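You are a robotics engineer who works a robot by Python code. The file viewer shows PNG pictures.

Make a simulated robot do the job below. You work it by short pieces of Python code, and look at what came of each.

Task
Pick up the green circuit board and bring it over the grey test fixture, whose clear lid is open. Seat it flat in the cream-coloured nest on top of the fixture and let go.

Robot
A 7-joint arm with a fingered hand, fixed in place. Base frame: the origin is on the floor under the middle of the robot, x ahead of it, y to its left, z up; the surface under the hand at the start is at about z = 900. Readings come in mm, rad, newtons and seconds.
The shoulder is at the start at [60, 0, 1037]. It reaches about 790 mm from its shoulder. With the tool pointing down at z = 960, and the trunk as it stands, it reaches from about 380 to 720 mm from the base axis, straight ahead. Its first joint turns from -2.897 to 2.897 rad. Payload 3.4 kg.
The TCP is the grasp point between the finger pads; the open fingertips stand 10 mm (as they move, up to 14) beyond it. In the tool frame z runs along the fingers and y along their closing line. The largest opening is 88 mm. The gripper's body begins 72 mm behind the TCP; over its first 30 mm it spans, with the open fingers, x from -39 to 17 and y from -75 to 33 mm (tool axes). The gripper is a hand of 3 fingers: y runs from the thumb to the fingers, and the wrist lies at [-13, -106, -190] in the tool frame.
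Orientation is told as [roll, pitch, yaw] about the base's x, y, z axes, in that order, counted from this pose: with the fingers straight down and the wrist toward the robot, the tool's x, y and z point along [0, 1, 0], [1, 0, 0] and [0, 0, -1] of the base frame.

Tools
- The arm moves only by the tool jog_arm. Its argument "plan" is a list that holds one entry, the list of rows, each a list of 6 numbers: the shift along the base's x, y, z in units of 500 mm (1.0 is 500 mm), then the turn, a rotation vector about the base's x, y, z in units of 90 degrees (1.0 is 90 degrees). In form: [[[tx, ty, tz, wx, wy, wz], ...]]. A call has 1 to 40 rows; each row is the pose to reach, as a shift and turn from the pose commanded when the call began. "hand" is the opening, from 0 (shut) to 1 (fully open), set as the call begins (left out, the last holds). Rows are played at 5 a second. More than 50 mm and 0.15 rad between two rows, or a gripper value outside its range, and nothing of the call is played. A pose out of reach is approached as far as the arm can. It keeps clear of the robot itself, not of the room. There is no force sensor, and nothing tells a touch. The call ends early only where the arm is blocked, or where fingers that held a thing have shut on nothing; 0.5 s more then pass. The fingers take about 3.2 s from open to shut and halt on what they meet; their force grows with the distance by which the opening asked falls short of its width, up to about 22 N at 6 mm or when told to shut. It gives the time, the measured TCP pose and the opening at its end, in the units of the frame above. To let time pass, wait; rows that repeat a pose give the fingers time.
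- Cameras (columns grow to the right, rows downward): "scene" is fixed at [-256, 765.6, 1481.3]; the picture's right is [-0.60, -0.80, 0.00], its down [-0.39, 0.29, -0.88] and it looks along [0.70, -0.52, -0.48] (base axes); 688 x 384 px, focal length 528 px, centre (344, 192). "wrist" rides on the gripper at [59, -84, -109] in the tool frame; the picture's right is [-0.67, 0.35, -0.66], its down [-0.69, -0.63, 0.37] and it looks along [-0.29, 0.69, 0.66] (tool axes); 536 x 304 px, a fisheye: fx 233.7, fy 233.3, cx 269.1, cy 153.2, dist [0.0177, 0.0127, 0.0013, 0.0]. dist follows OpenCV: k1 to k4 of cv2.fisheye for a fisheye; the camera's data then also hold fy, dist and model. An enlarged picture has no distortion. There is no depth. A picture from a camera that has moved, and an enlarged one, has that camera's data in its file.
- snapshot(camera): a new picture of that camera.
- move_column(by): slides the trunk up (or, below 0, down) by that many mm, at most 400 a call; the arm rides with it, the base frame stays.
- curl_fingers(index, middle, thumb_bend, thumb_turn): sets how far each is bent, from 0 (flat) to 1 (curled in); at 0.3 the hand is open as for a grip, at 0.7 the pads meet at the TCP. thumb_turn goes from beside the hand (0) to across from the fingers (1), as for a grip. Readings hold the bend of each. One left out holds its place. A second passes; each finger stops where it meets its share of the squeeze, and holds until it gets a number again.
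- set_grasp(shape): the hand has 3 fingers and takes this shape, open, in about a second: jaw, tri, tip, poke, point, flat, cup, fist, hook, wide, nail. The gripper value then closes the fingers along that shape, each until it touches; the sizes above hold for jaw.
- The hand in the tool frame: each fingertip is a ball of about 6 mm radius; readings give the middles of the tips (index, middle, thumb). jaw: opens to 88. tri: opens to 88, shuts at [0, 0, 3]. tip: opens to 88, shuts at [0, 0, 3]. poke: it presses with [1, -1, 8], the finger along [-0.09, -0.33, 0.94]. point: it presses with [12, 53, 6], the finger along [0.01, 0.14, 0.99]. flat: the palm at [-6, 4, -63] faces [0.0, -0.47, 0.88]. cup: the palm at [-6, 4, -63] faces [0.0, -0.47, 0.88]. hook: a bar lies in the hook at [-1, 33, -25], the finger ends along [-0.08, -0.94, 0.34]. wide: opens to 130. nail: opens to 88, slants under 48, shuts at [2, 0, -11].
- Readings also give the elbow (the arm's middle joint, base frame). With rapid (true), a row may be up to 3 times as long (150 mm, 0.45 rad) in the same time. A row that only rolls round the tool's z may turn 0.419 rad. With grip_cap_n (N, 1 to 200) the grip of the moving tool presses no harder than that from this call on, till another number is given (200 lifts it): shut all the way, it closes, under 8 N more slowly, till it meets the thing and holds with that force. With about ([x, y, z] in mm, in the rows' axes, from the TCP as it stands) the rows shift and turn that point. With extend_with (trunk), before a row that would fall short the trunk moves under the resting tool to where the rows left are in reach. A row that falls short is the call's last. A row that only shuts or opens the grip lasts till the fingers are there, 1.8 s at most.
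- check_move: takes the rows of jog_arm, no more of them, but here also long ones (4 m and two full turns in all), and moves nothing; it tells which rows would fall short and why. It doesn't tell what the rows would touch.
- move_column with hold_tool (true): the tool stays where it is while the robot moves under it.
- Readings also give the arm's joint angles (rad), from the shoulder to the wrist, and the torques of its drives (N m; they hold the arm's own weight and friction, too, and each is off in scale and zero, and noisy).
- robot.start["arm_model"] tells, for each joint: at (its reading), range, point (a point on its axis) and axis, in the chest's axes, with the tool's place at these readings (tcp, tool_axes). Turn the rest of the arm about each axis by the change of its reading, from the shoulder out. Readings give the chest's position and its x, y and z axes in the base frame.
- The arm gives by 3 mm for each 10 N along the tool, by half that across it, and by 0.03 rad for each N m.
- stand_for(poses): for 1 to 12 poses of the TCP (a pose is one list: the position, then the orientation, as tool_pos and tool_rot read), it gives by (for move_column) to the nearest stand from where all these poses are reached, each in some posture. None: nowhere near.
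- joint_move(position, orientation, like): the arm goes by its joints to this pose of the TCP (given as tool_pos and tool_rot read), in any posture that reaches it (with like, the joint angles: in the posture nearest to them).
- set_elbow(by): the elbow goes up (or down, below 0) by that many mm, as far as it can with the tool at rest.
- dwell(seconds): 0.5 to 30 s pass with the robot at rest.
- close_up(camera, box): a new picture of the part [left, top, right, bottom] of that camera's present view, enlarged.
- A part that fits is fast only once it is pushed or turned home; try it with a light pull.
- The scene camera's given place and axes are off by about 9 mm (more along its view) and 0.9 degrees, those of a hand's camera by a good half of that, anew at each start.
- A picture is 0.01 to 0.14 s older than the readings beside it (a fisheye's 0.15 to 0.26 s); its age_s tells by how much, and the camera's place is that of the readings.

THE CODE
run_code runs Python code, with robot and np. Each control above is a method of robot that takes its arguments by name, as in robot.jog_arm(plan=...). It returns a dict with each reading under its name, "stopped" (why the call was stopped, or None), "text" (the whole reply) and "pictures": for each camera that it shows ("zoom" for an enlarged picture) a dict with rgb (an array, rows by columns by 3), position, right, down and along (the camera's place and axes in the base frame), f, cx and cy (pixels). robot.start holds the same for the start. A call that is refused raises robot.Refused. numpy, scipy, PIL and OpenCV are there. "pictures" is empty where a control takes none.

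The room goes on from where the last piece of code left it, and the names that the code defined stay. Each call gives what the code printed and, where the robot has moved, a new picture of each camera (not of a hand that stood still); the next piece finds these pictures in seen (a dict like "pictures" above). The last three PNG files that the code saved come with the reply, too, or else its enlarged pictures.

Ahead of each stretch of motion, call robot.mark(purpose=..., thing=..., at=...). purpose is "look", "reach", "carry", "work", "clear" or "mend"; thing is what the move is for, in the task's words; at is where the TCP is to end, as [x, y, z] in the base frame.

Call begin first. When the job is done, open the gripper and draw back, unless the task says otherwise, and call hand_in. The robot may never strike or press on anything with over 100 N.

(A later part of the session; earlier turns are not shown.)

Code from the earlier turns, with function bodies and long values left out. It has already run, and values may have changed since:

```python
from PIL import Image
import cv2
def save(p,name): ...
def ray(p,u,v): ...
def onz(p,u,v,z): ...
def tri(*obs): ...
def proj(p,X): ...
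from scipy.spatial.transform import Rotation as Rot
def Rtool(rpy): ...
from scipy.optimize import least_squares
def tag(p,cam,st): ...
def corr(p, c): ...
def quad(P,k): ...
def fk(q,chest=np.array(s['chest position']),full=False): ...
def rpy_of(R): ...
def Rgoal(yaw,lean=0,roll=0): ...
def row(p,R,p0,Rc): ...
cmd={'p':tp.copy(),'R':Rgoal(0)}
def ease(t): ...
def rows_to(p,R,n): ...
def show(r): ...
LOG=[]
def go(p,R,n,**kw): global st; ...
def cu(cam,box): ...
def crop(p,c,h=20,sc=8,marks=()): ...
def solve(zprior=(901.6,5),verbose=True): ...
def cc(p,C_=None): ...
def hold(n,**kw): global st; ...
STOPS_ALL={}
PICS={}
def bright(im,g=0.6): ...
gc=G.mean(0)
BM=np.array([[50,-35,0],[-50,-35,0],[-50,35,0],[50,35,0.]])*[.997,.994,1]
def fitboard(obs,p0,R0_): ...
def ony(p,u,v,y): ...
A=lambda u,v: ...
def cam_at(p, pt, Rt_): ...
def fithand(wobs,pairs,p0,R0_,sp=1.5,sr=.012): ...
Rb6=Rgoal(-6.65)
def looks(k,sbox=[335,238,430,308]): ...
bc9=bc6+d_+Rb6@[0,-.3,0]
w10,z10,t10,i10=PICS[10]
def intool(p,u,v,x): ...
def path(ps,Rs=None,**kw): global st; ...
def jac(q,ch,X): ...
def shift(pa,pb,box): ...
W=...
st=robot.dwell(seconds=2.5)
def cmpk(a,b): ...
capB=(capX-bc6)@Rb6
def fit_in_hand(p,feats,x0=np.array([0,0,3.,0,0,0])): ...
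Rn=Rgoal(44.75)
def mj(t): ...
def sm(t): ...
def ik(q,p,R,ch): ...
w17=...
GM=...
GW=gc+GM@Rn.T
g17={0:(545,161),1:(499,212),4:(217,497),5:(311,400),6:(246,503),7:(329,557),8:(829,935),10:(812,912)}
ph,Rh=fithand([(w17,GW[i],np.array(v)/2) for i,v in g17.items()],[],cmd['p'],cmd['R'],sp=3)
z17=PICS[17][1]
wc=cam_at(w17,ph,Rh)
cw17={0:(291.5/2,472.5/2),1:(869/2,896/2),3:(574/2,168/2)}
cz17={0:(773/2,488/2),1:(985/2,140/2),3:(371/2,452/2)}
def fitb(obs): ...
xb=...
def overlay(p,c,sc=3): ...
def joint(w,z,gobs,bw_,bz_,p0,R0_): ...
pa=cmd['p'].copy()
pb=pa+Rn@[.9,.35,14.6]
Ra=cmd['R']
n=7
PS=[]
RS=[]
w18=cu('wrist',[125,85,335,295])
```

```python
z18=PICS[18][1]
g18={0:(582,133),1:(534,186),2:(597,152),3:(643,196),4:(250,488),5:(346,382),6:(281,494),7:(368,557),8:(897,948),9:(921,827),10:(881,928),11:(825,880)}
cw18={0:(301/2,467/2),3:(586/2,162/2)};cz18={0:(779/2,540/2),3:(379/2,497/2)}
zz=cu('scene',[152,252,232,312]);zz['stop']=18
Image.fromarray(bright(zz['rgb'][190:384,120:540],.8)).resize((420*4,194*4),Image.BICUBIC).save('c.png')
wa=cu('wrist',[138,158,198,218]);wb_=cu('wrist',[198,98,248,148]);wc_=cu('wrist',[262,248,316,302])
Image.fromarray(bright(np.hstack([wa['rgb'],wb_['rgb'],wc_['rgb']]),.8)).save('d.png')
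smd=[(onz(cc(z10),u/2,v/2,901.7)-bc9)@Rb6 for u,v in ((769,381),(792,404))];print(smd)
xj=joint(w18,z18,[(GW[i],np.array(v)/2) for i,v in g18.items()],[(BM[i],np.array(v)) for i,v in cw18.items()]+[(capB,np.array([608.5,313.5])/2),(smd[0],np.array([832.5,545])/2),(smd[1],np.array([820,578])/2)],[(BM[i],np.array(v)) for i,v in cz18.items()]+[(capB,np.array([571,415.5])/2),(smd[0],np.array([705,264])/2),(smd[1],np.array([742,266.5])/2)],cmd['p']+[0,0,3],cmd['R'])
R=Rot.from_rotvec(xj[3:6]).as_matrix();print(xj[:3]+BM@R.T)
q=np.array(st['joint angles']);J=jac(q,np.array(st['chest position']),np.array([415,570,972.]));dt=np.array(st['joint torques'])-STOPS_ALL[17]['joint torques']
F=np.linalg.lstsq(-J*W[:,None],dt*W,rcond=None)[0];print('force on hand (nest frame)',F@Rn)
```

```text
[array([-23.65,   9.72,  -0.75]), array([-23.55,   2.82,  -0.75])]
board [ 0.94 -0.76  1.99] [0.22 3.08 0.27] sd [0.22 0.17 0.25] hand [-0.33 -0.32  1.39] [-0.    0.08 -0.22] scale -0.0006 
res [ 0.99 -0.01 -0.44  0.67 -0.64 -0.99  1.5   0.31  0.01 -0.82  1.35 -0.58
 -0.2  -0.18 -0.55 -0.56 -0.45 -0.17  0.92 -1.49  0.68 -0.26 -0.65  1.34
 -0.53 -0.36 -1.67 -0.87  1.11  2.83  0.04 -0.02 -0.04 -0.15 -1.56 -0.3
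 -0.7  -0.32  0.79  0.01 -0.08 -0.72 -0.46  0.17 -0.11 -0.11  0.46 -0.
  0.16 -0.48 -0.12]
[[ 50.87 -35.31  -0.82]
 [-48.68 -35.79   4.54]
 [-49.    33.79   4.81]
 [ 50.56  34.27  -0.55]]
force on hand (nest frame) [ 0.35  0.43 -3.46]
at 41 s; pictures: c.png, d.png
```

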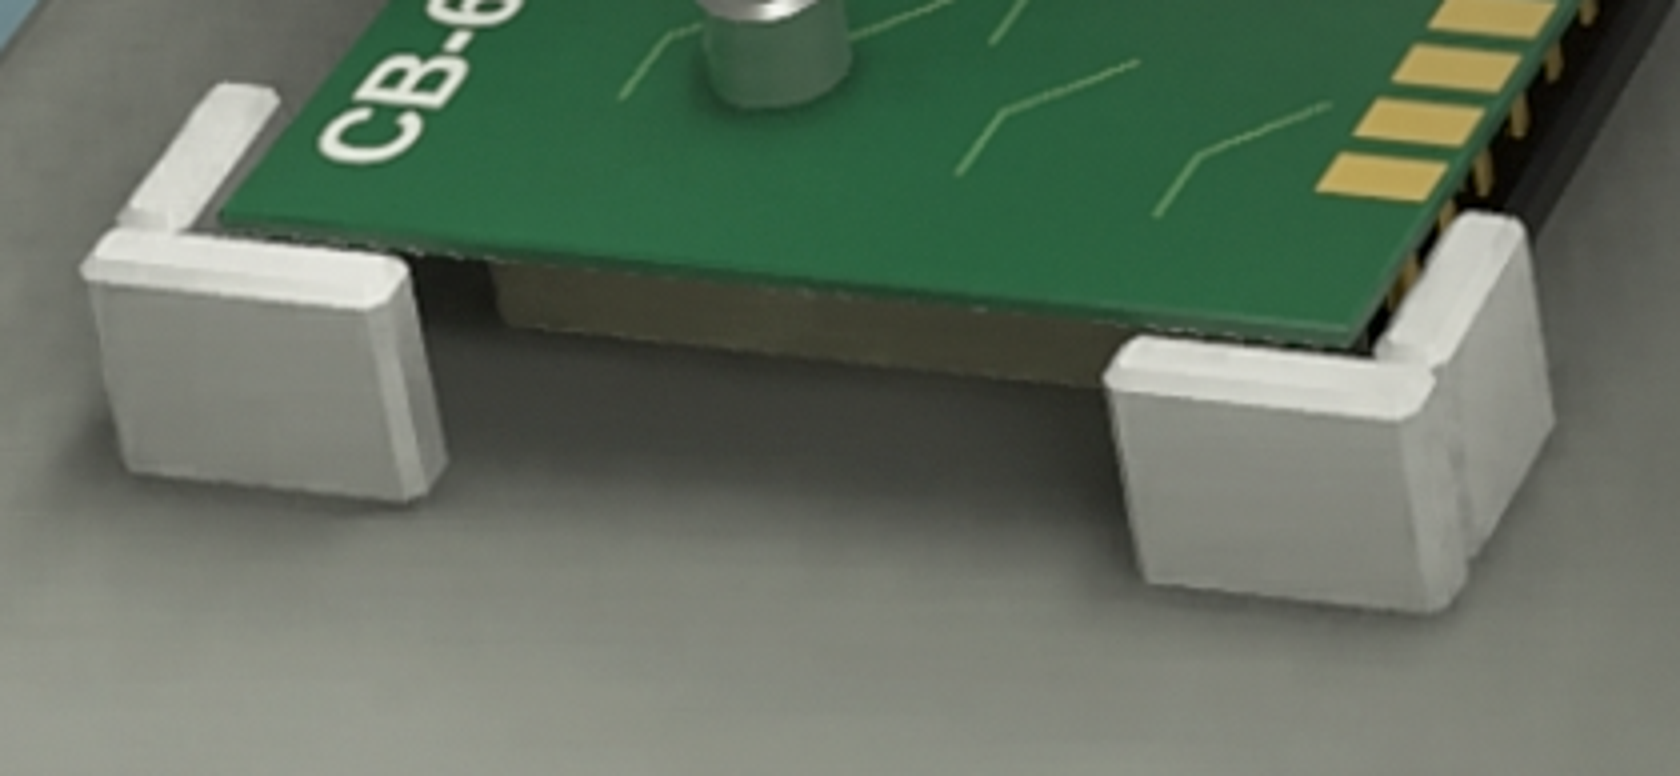

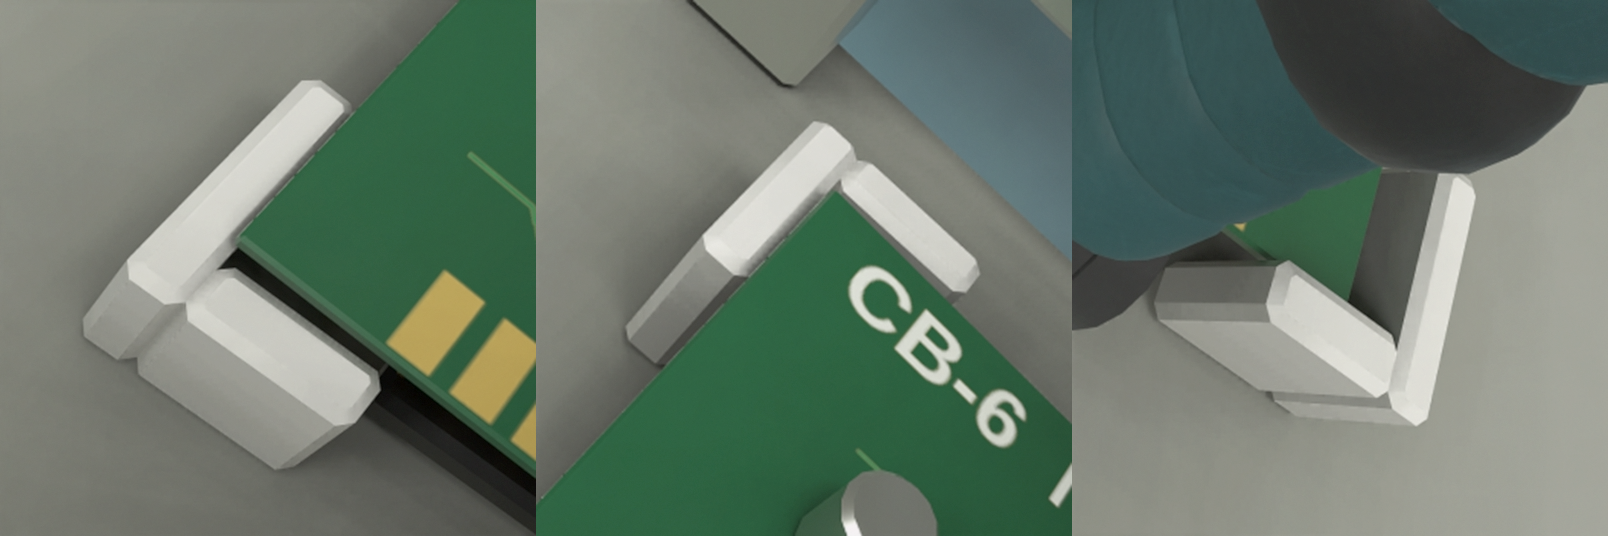

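```python
pa=cmd['p'].copy()
robot.mark(purpose='carry',thing='green circuit board',at=[float(v) for v in pa+Rn@[-1.9,.4,.8]])
r=path([pa+Rn@v for v in ([-.7,.1,-.9],[-1.7,.3,-.9],[-1.9,.4,0],[-1.9,.4,.8])])
looks(19,[145,235,255,320]);cmpk(17,19)
w19=cu('wrist',[125,85,335,295]);w19['stop']=19
Image.fromarray(w19['rgb']).resize((1072,1072),Image.BICUBIC).save('w19.png')
```

```text
stopped None
time 42.4
tool_pos [415.3, 569.0, 976.2]
tool_rot [0.07, 0.006, 0.775]
gripper_width 60.5
bend [0.46, 1.0, 0.38, 1.0]
fingertips [[0.4, 34.4, -3.2], [-6.8, -0.8, -50.2], [1.0, -35.4, -4.3]]
joint angles [-0.904, 1.159, 0.325, 0.616, -0.492, 0.773, 0.436]
joint torques [0.66, -11.77, 0.92, -3.06, -0.31, 0.42, -0.04]
chest position [-1.7, 2.1, 1113.2]
tips base [[439.8, 593.2, 979.2], [422.1, 561.3, 1025.8], [389.5, 544.7, 980.8]]
cmd [416.1  568.86 972.5 ] tcp by cam [417.97 569.6  977.14]
idx [-1.59 -3.22] thumb [-3.72 -3.54]
board@idx [ 2.77 -6.64] board@thumb [ 3.82 -9.2 ]
CB [ 3.8 -4.7] smd [-2.25 -0.17]
at 42 s; pictures: scene, wrist, d19.png, z19.png, w19.png
```

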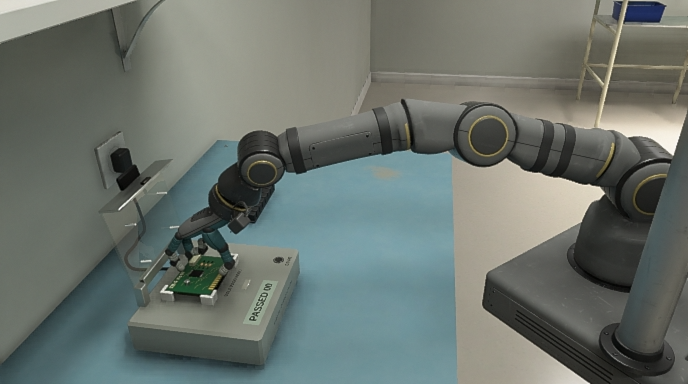

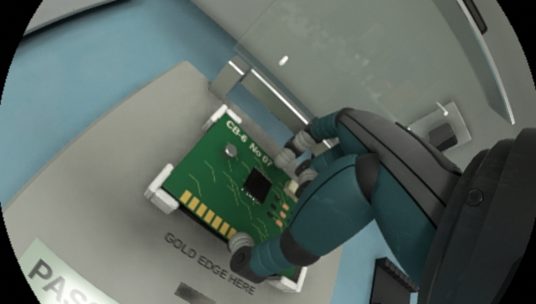

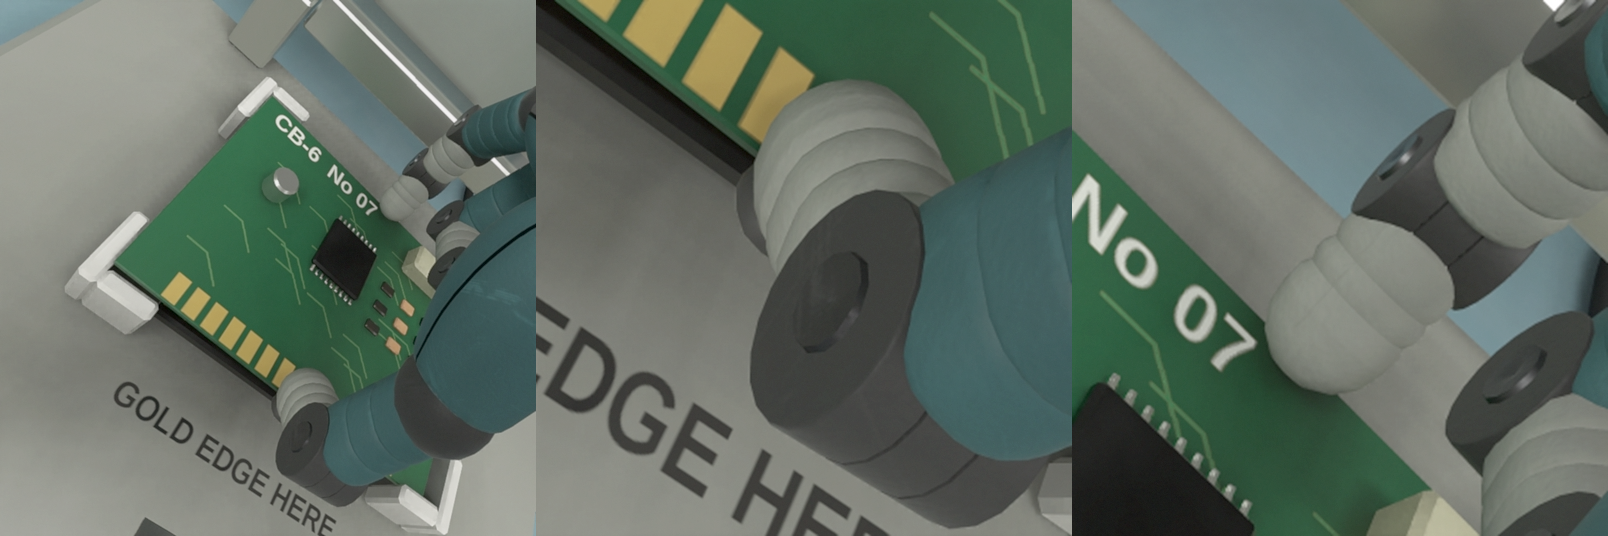

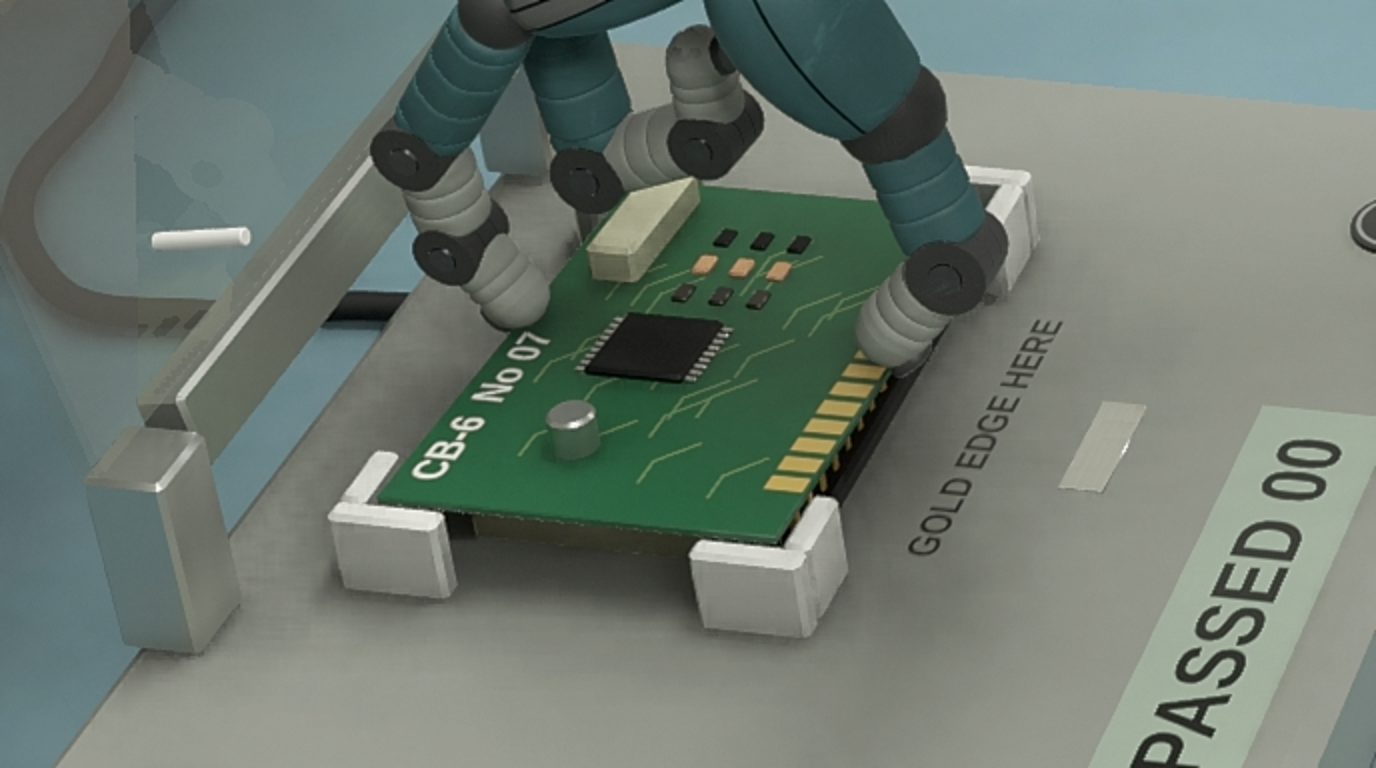

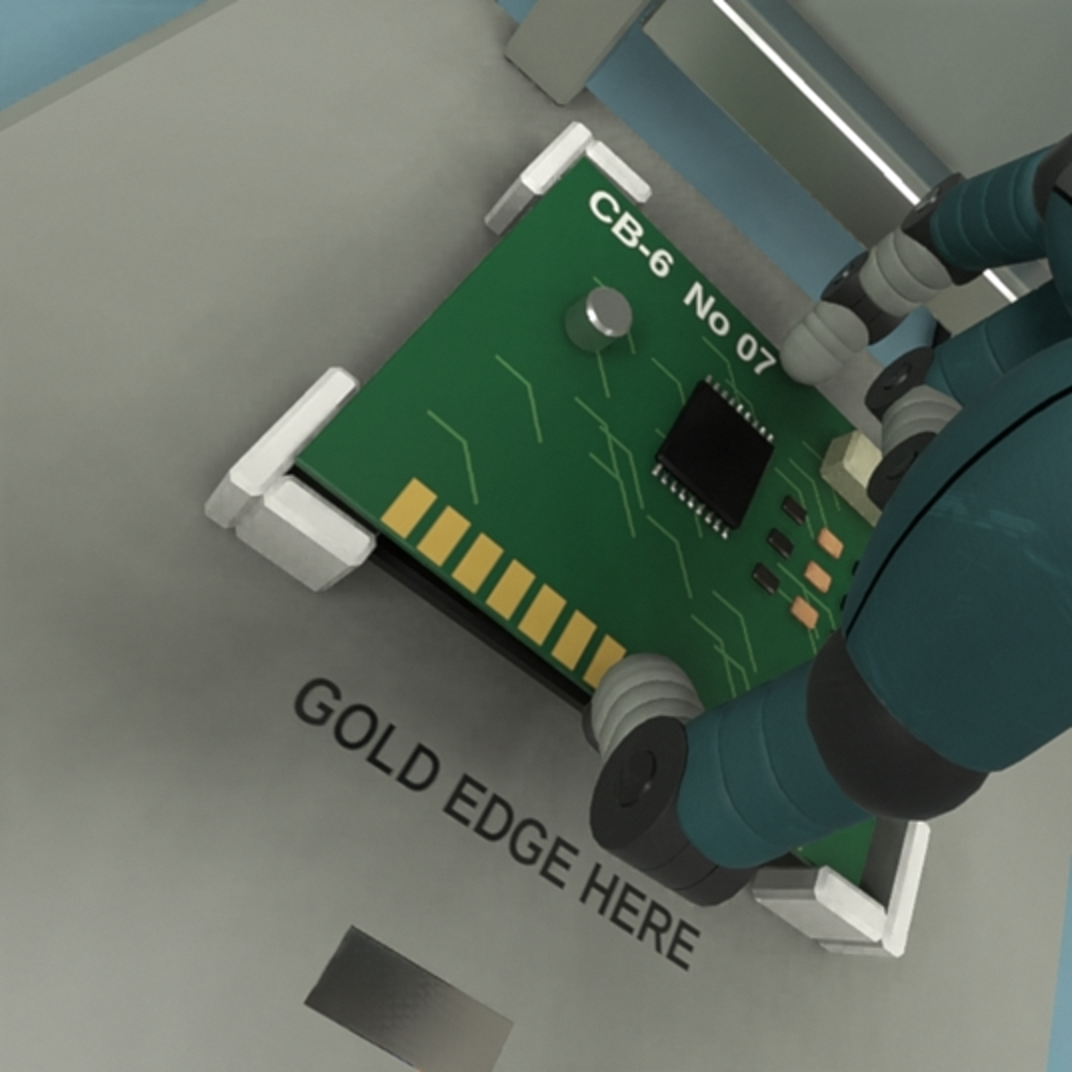

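```python
pa=cmd['p'].copy()
robot.mark(purpose='mend',thing='green circuit board',at=[float(v) for v in pa])
r=path([pa+[0,0,v] for v in (1.5,3.0,3.9)])
looks(20,[145,235,255,320]);cmpk(17,20)
w20=cu('wrist',[125,85,335,295]);w20['stop']=20
Image.fromarray(w20['rgb']).resize((1072,1072),Image.BICUBIC).save('w20.png')
def track(pa_,pb_,uv,h=9,s_=14):
    g=lambda p:p['rgb'].astype(np.float32);x,y=int(round(uv[0])),int(round(uv[1]))
    m=cv2.matchTemplate(g(pb_)[y-h-s_:y+h+s_,x-h-s_:x+h+s_],g(pa_)[y-h:y+h,x-h:x+h],cv2.TM_CCOEFF_NORMED);j,i=np.unravel_index(m[1:-1,1:-1].argmax(),m[1:-1,1:-1].shape);i+=1;j+=1
    sub=lambda a,b,c:(a-c)/(2*(a-2*b+c))
    return np.array(uv)+[i+sub(*m[j,i-1:i+2])-s_,j+sub(*m[j-1:j+2,i])-s_]
R18=Rn@Rot.from_rotvec(xj[3:6]).as_matrix();p18=gc+Rn@xj[:3]
c18=[l for l in LOG if l[2] is STOPS_ALL[18]][0];wc18=cam_at(w18,c18[0]+[0,0,3]+xj[6:9],Rot.from_rotvec(xj[9:12]).as_matrix()@c18[1])
def onboard(c,uv):
    o,d=ray(c,*uv);o=(o-p18)@R18;d=d@R18;return o-d*o[2]/d[2]
FW=[np.array(v)/2 for v in ((610,215),(655,262),(712,315),(412,510),(480,565),(548,615),(820,578),(783,546))]
FZ=[np.array(v)/2 for v in ((437,462),(500,385),(792,478),(836,410),(742,266),(683,293))]
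GWf=[np.array(v)/2 for v in ((575,135),(525,190),(240,490),(335,382),(345,570),(897,948),(918,832),(320,705),(680,945))]
def measure(w,z):
    return joint(w,z,[(onz(wc18,*uv,976.4 if k<7 else 961.4),track(w18,w,uv,7)) for k,uv in enumerate(GWf)],[(onboard(wc18,uv),track(w18,w,uv)) for uv in FW],[(onboard(cc(z18),uv),track(z18,z,uv,12)) for uv in FZ[:3]+FZ[4:]],cmd['p']+[0,0,2],cmd['R'])
x20=measure(w20,PICS[20][1]);print(x20[:3]+BM@Rot.from_rotvec(x20[3:6]).as_matrix().T)
```

```text
stopped None
time 43.3
tool_pos [416.6, 569.6, 977.1]
tool_rot [0.069, 0.01, 0.773]
gripper_width 60.3
bend [0.47, 1.0, 0.38, 1.0]
fingertips [[0.5, 34.9, -3.3], [-6.8, -0.8, -50.2], [0.0, -35.6, -3.5]]
joint angles [-0.904, 1.162, 0.325, 0.606, -0.492, 0.78, 0.433]
joint torques [-0.97, -14.52, 2.21, -5.67, -0.08, -0.32, 0.02]
chest position [-1.3, 2.2, 1113.1]
tips base [[441.4, 594.2, 980.1], [423.5, 562.1, 1026.7], [391.3, 544.6, 980.9]]
cmd [416.1  568.86 976.4 ] tcp by cam [417.57 570.41 975.86]
idx [ 4.95 -3.99] thumb [4.8  3.68]
board@idx [ 1.7  -0.34] board@thumb [3.74 4.85]
CB [-0.54  0.67] smd [ 1.46 -0.34]
board [-0.5  -1.76  0.84] [ 1.76  0.64 -1.29] sd [0.22 0.17 0.26] hand [-1.17 -0.6  -0.69] [0.34 0.61 0.62] scale 0.0062 
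res [ 0.24  3.33  0.05  2.71  0.2   0.12 -0.02  1.22 -1.15 -0.16 -2.86  1.44
 -1.55 -1.13 -0.75 -0.56 -2.56  0.56 -1.55 -2.17 -1.53 -1.57 -0.98 -0.77
  0.45 -0.85  1.21  0.22  2.27  0.65  1.77  0.46  1.79  0.25  2.54 -1.73
  2.26  0.28 -3.2   4.05  1.42  0.95  1.7   1.86 -0.39 -0.2  -0.23  0.73
  1.33  1.36  1.24]
[[ 48.54 -37.64  -0.79]
 [-51.13 -35.4    0.35]
 [-49.54  34.13   2.48]
 [ 50.13  31.89   1.34]]
at 43 s; pictures: scene, wrist, d20.png, z20.png, w20.png
```

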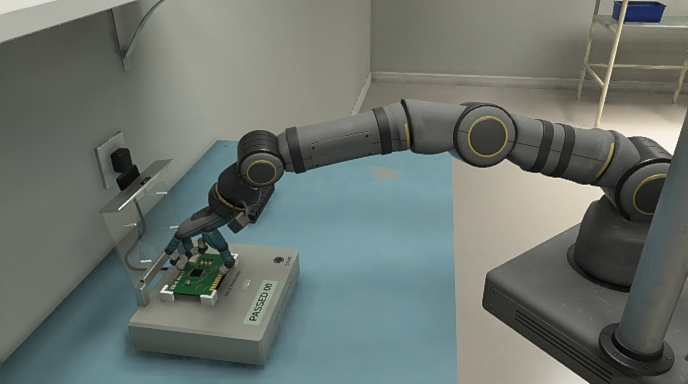

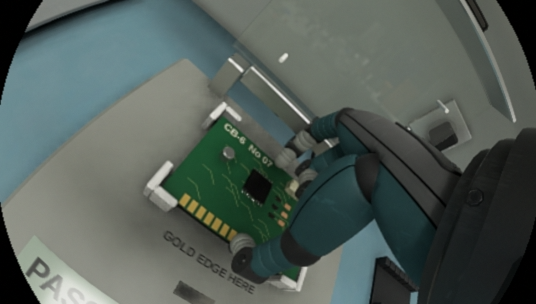

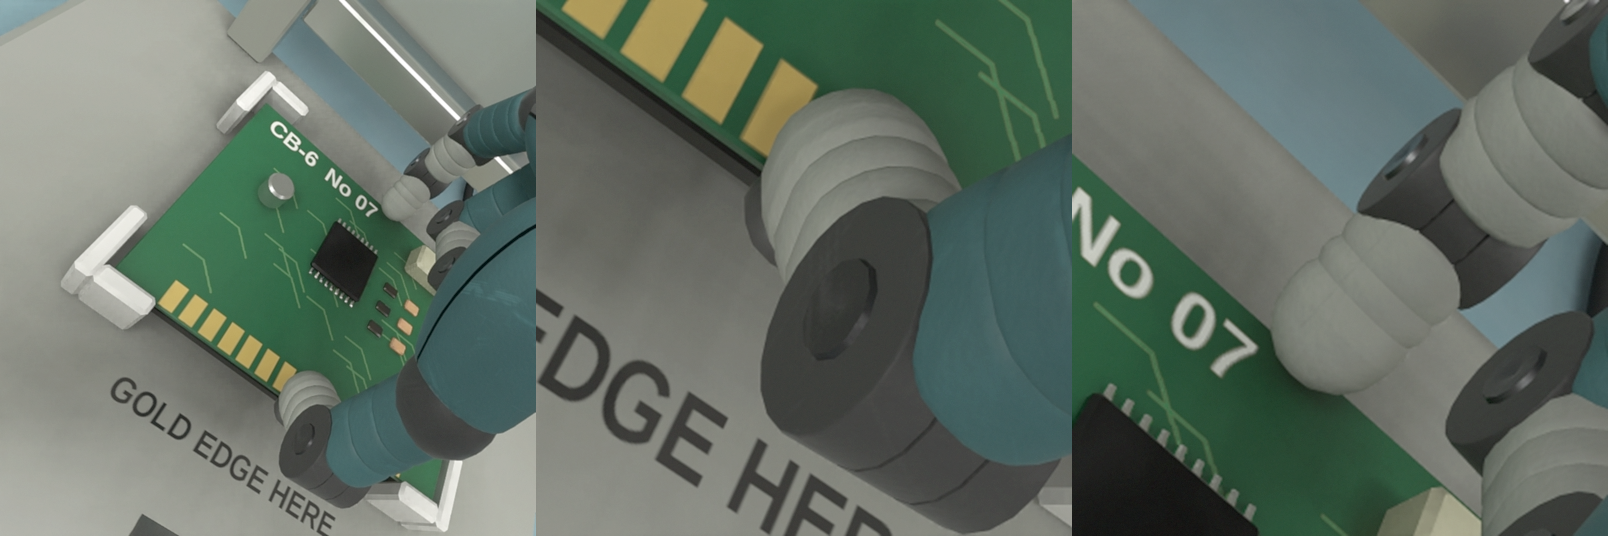

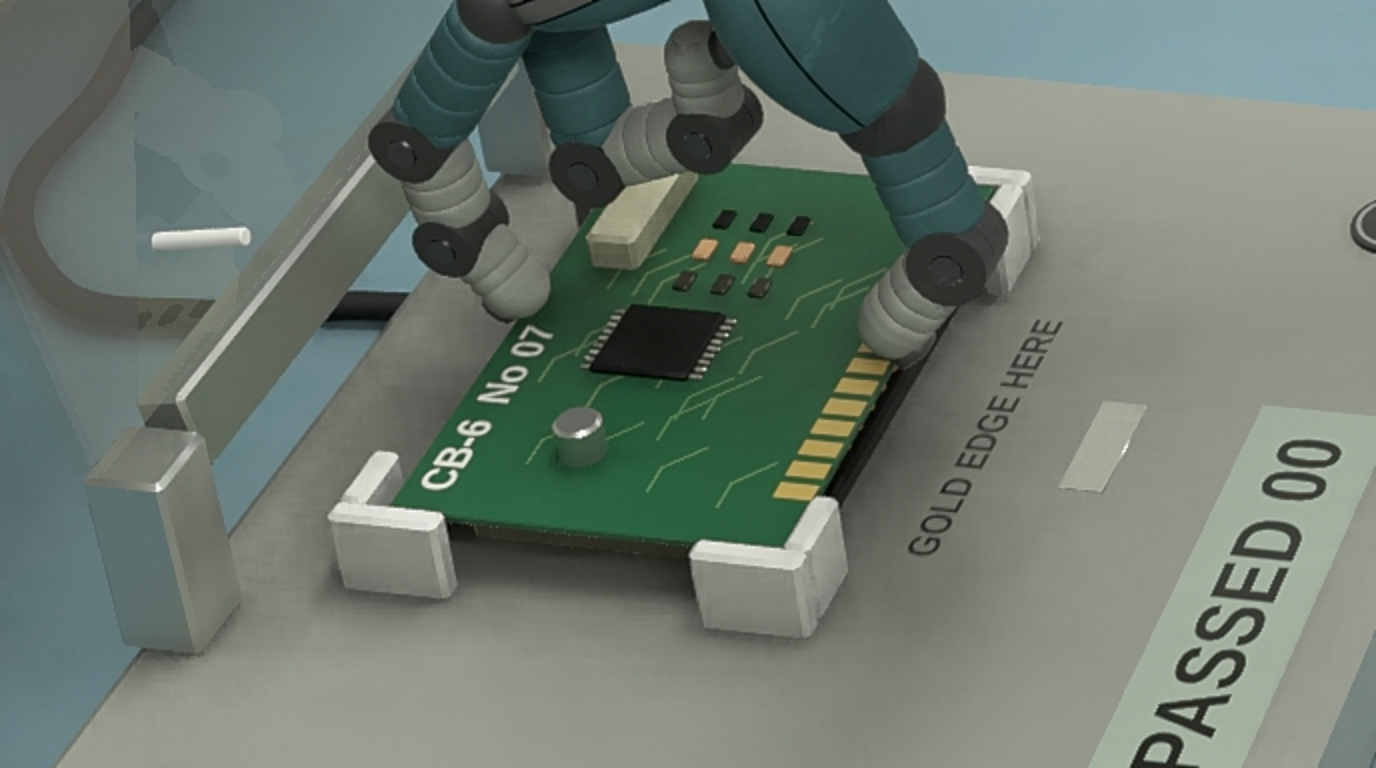

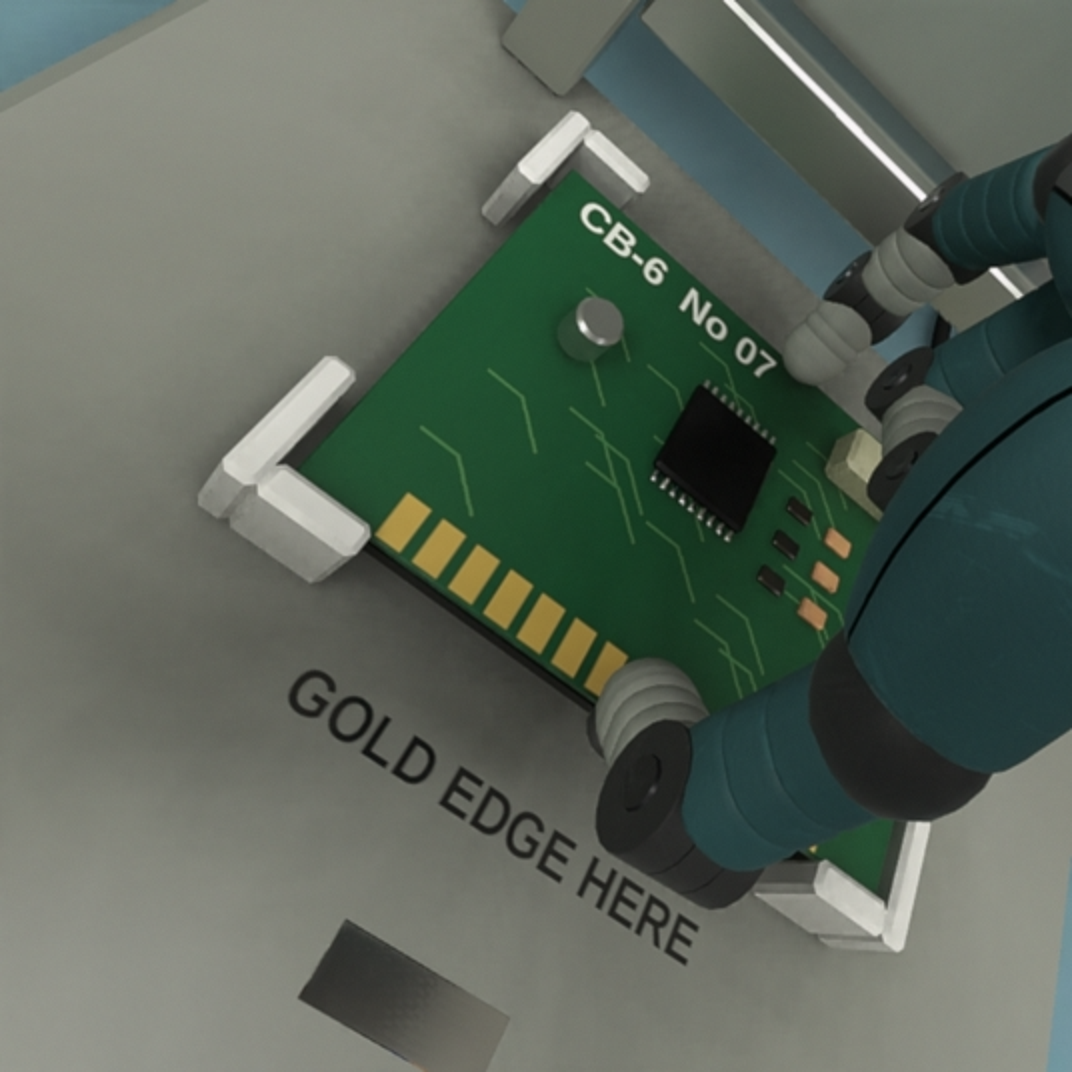

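```python
z20=PICS[20][1]
g20={0:(578,117),1:(529,171),2:(594,136),3:(641,181),4:(239,471),5:(338,365),6:(271,477),7:(361,540),8:(895,940),9:(921,822),10:(880,921),11:(824,872)}
xk=joint(w20,z20,[(GW[i],np.array(v)/2) for i,v in g20.items()],[(BM[3],np.array([574,171])/2),(capB,np.array([600,319.5])/2),(smd[0],np.array([838.5,543])/2),(smd[1],np.array([826.5,577])/2),(onboard(wc18,(414/2,483/2)),np.array([408,492])/2)],[(capB,np.array([577,421.5])/2),(smd[0],np.array([705.5,248.5])/2),(smd[1],np.array([743,251])/2),(onboard(cc(z18),(764/2,490/2)),np.array([772,497])/2)],cmd['p']+[0,0,2],cmd['R'])
print(xk[:3]+BM@Rot.from_rotvec(xk[3:6]).as_matrix().T)
wa=cu('wrist',[138,158,198,218]);wb_=cu('wrist',[198,98,248,148]);wc_=cu('wrist',[262,248,316,302])
Image.fromarray(bright(np.hstack([wa['rgb'],wb_['rgb'],wc_['rgb']]),.8)).save('d.png')
zz=cu('scene',[175,235,245,299]);Image.fromarray(bright(zz['rgb'][30:220,140:540],.8)).resize((1600,760),Image.BICUBIC).save('c.png')
```

```text
board [-1.07 -0.84  2.41] [ 0.12 -1.21 -0.01] sd [0.24 0.2  0.28] hand [-0.42 -0.54 -1.92] [-0.   -0.81 -0.28] scale -0.0004 
res [ 0.32  1.31 -0.91  1.34 -1.63  0.4   0.27  1.7  -0.24 -0.13  0.92  0.14
 -0.55  0.66 -1.34  0.88 -1.24  0.67 -0.66 -1.87 -0.46  0.19 -1.83  1.96
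 -0.62 -0.84  1.22  0.72  1.54 -0.64  1.47 -1.26  0.24 -1.46  1.75  1.35
  1.57  0.99  0.91  1.85  0.71  0.3  -0.14 -0.18 -0.64 -0.   -1.76 -0.61
 -0.07]
[[ 48.76 -35.64   3.38]
 [-50.92 -35.63   1.28]
 [-50.91  33.95   1.43]
 [ 48.77  33.94   3.53]]
at 43 s; pictures: d.png, c.png
```

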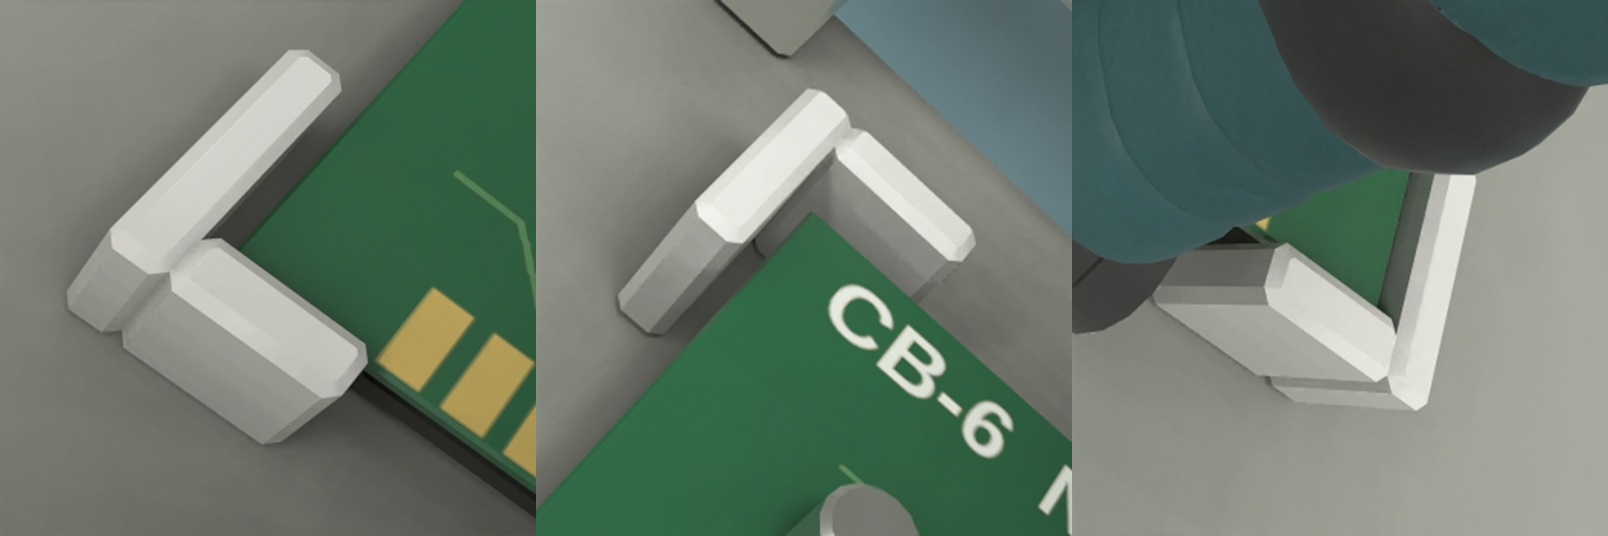

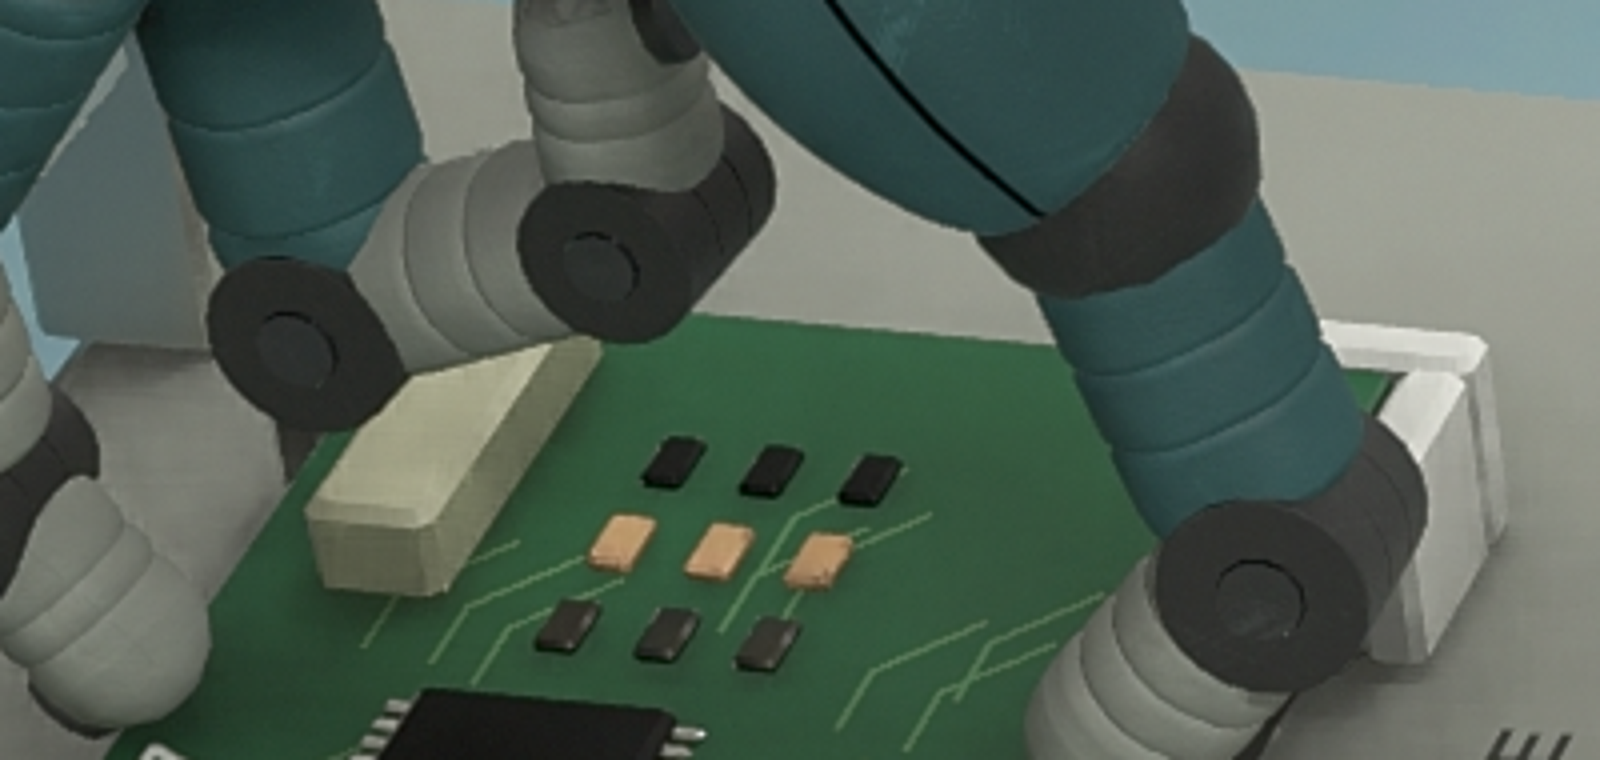

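```python
pb=cmd['p']+Rn@[.3,.7,4.2]
robot.mark(purpose='carry',thing='green circuit board',at=[float(v) for v in pb])
r=go(pb,cmd['R'],4)
looks(21,[145,235,255,320]);cmpk(20,21)
w21=cu('wrist',[125,85,335,295]);w21['stop']=21;z21=PICS[21][1]
Image.fromarray(w21['rgb']).resize((1072,1072),Image.BICUBIC).save('w21.png')
BW=[(BM[3],np.array([574,171])/2),(capB,np.array([600,319.5])/2),(smd[0],np.array([838.5,543])/2),(smd[1],np.array([826.5,577])/2),(onboard(wc18,(414/2,483/2)),np.array([408,492])/2)]
BZ=[(capB,np.array([577,421.5])/2),(smd[0],np.array([705.5,248.5])/2),(smd[1],np.array([743,251])/2),(onboard(cc(z18),(764/2,490/2)),np.array([772,497])/2)]
xk=joint(w21,z21,[(GW[i],track(w20,w21,np.array(v)/2,7)) for i,v in g20.items()],[(X,track(w20,w21,uv,6,5)) for X,uv in BW],[(X,track(z20,z21,uv,10,11)) for X,uv in BZ],cmd['p']+[0,0,2],cmd['R'])
print(xk[:3]+BM@Rot.from_rotvec(xk[3:6]).as_matrix().T)
```

```text
stopped None
time 44.4
tool_pos [416.6, 570.0, 974.8]
tool_rot [0.069, 0.01, 0.773]
gripper_width 60.2
bend [0.47, 1.0, 0.38, 1.0]
fingertips [[0.5, 34.9, -3.3], [-6.8, -0.8, -50.2], [0.2, -36.1, -3.7]]
joint angles [-0.906, 1.173, 0.325, 0.595, -0.49, 0.78, 0.429]
joint torques [-0.97, -13.34, 2.02, -5.04, -0.1, -0.27, 0.01]
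chest position [-1.5, 2.0, 1113.2]
tips base [[441.4, 594.6, 977.8], [423.5, 562.5, 1024.4], [390.8, 544.8, 978.9]]
cmd [416.39 569.56 972.2 ] tcp by cam [418.87 570.21 974.46]
idx [-0.21  0.3 ] thumb [-0.02  1.36]
board@idx [0.26 1.  ] board@thumb [-0.58  3.01]
CB [ 0.4  -0.31] smd [-0.22  0.92]
board [-1.29 -0.23  3.91] [ 0.51 -0.15  0.04] sd [0.23 0.2  0.28] hand [-0.16 -0.94  1.34] [ 0.04 -0.19 -0.33] scale 0.0047 
res [ 0.85  0.51 -0.48  0.69 -1.01 -0.39  0.73  0.87 -0.25 -0.49  1.07 -0.18
 -0.39  0.28 -1.2   0.54 -0.07  0.11  0.47 -0.73  0.71 -0.26 -0.8   1.45
 -0.91 -1.1   2.49  3.6   0.1  -0.61 -0.15 -1.31 -1.04 -1.71  0.91  1.2
  0.7  -0.51  0.05  0.07 -0.05 -0.43 -0.05 -0.31  0.45  0.08 -0.42 -0.72
  0.94]
[[ 48.59 -34.98   3.74]
 [-51.11 -35.05   3.47]
 [-51.16  34.53   4.09]
 [ 48.54  34.6    4.36]]
at 44 s; pictures: scene, wrist, d21.png, z21.png, w21.png
```

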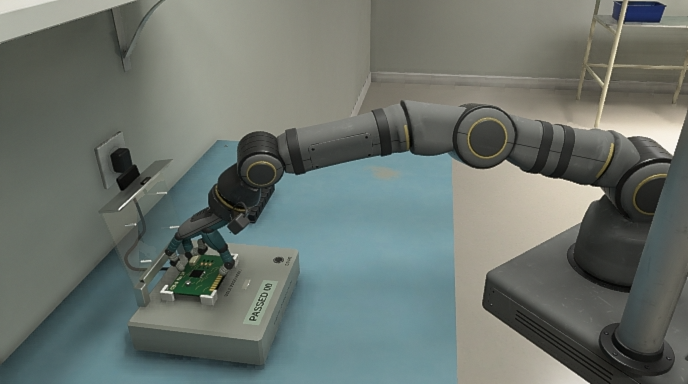

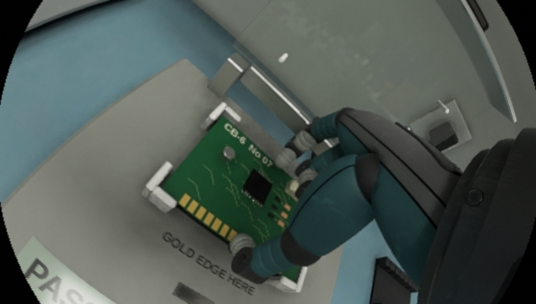

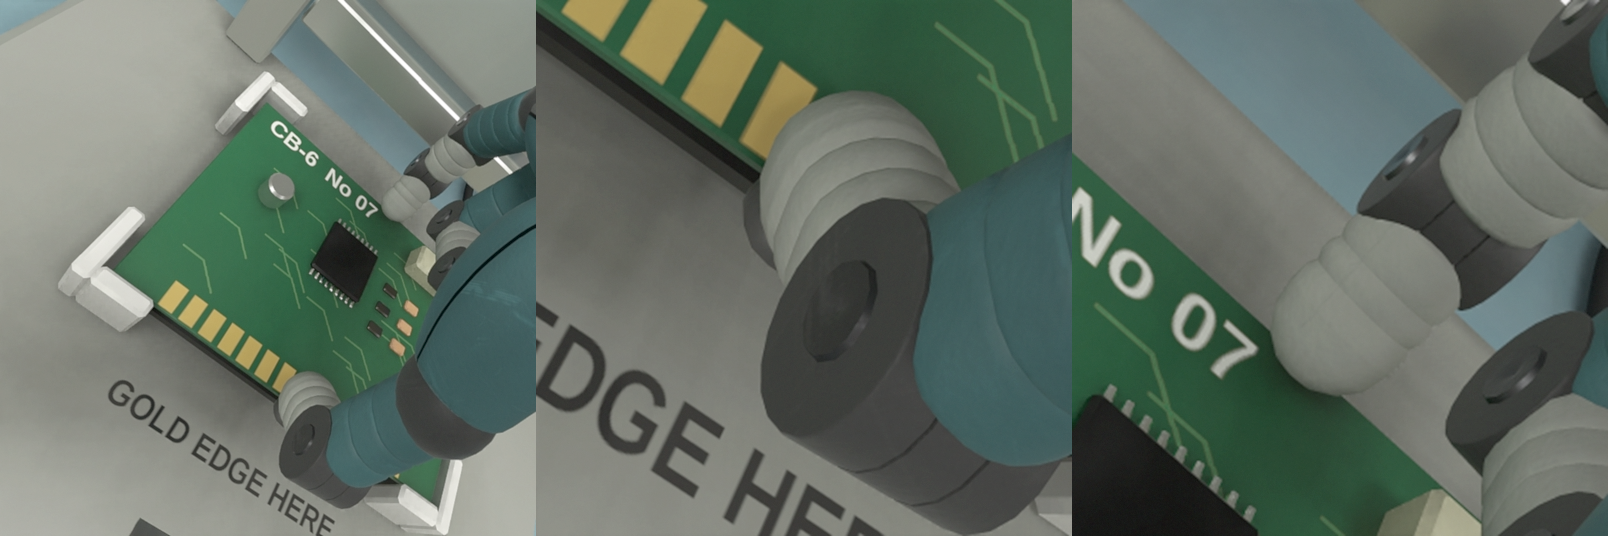

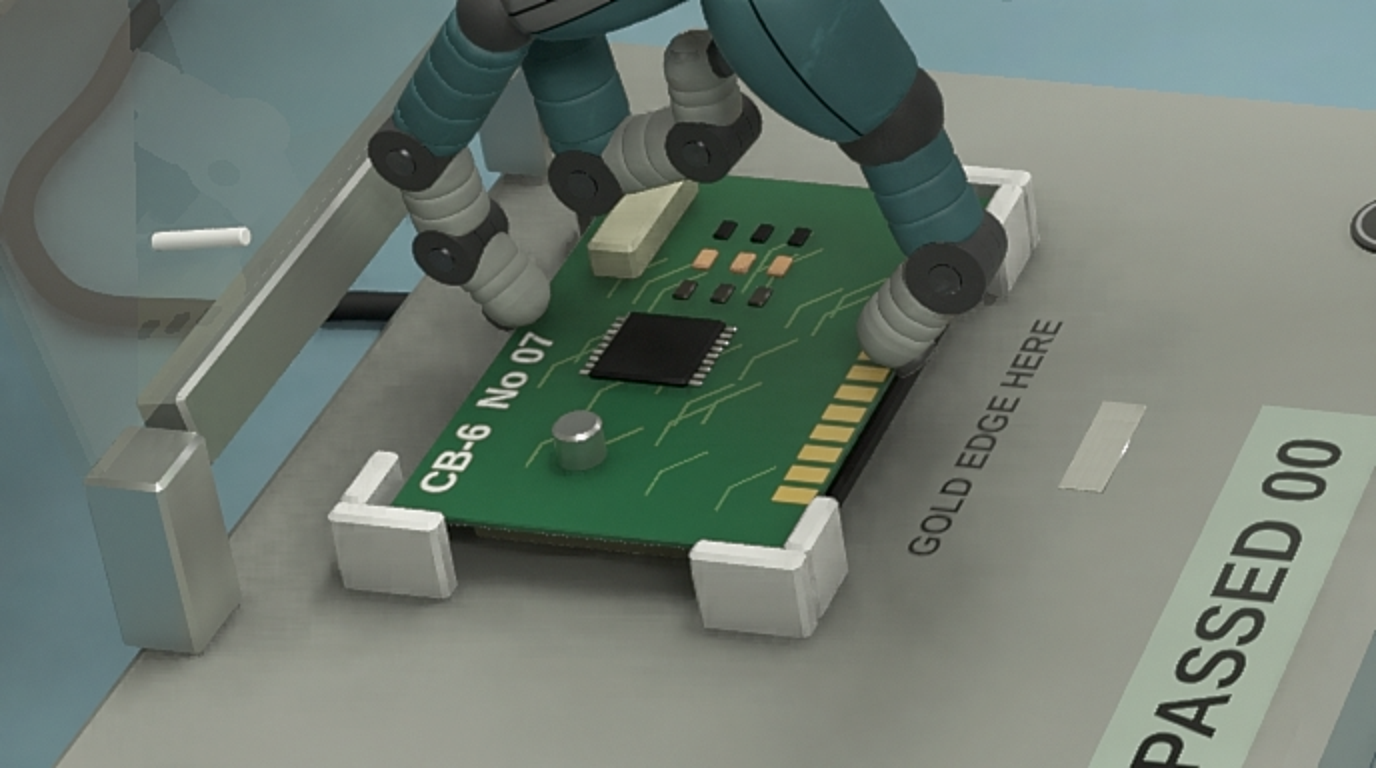

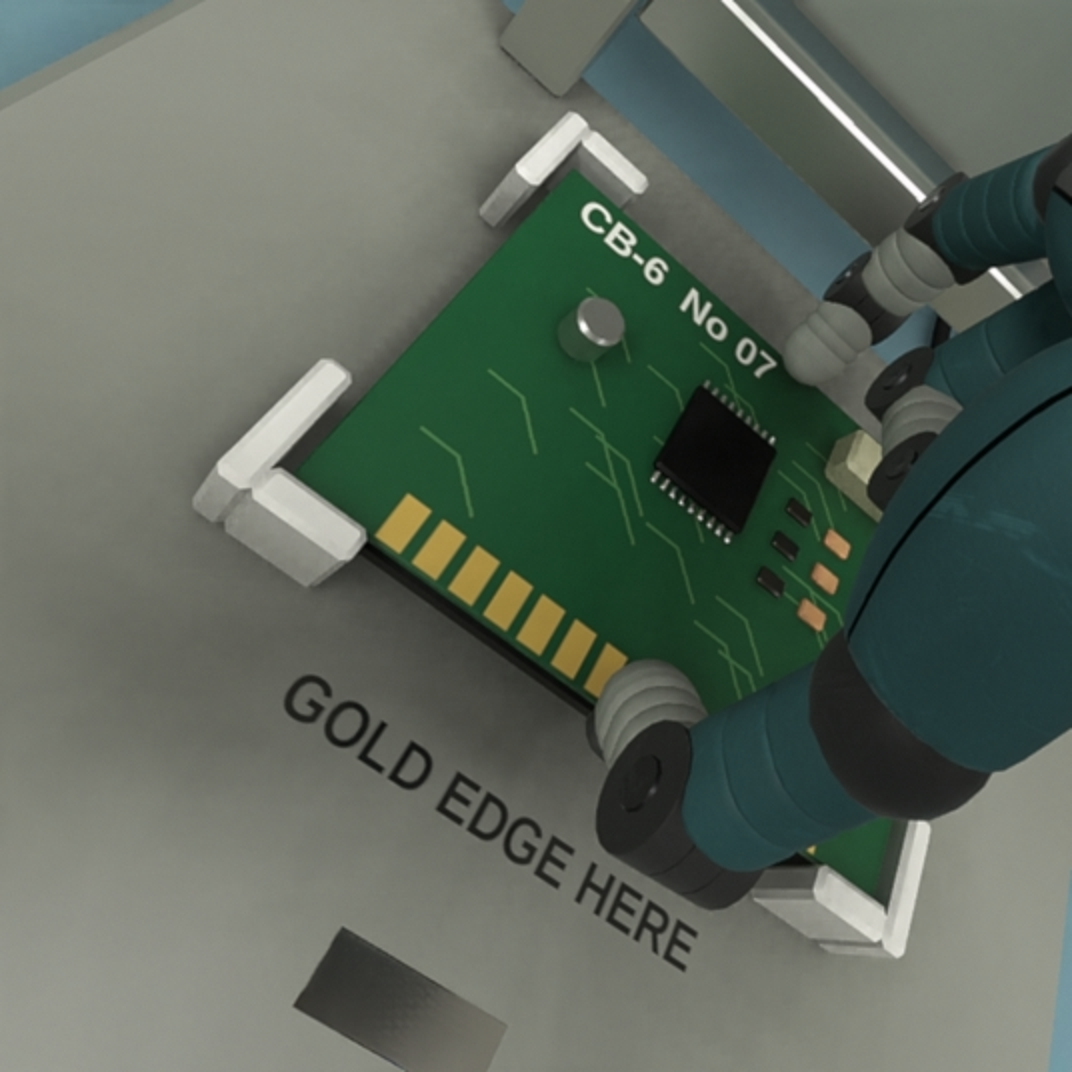

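```python
pend=cmd['p']+Rn@[0,-110,-95]
robot.mark(purpose='clear',thing='green circuit board',at=[float(v) for v in pend])
r=go(cmd['p']+[0,0,1.0],cmd['R'],3,hand=0.82)
looks(22,[145,235,255,320])
for uv in ((577/2,424/2),(743/2,262/2),(795/2,494/2),(440/2,475/2)): print(track(z21,PICS[22][1],np.array(uv),10,11)-uv)
```

```text
stopped None
time 46.5
tool_pos [417.8, 569.8, 973.1]
tool_rot [0.069, 0.01, 0.773]
gripper_width 73.9
bend [0.37, 0.98, 0.39, 1.0]
fingertips [[-0.1, 40.0, 4.1], [-6.8, -3.1, -46.6], [0.1, -39.4, 2.3]]
joint angles [-0.906, 1.173, 0.325, 0.597, -0.492, 0.777, 0.431]
joint torques [-0.64, -14.81, 1.88, -5.4, -0.15, -0.36, 0.06]
chest position [-1.3, 2.2, 1113.1]
tips base [[446.3, 597.8, 968.6], [422.9, 560.8, 1019.1], [389.4, 542.5, 971.2]]
cmd [416.39 569.56 973.2 ] tcp by cam [417.47 570.61 973.16]
[-5.43 -1.03]
[-5.09 -1.04]
[-6.53 -4.41]
[-4.05  1.32]
at 46 s; pictures: scene, wrist, d22.png, z22.png
```

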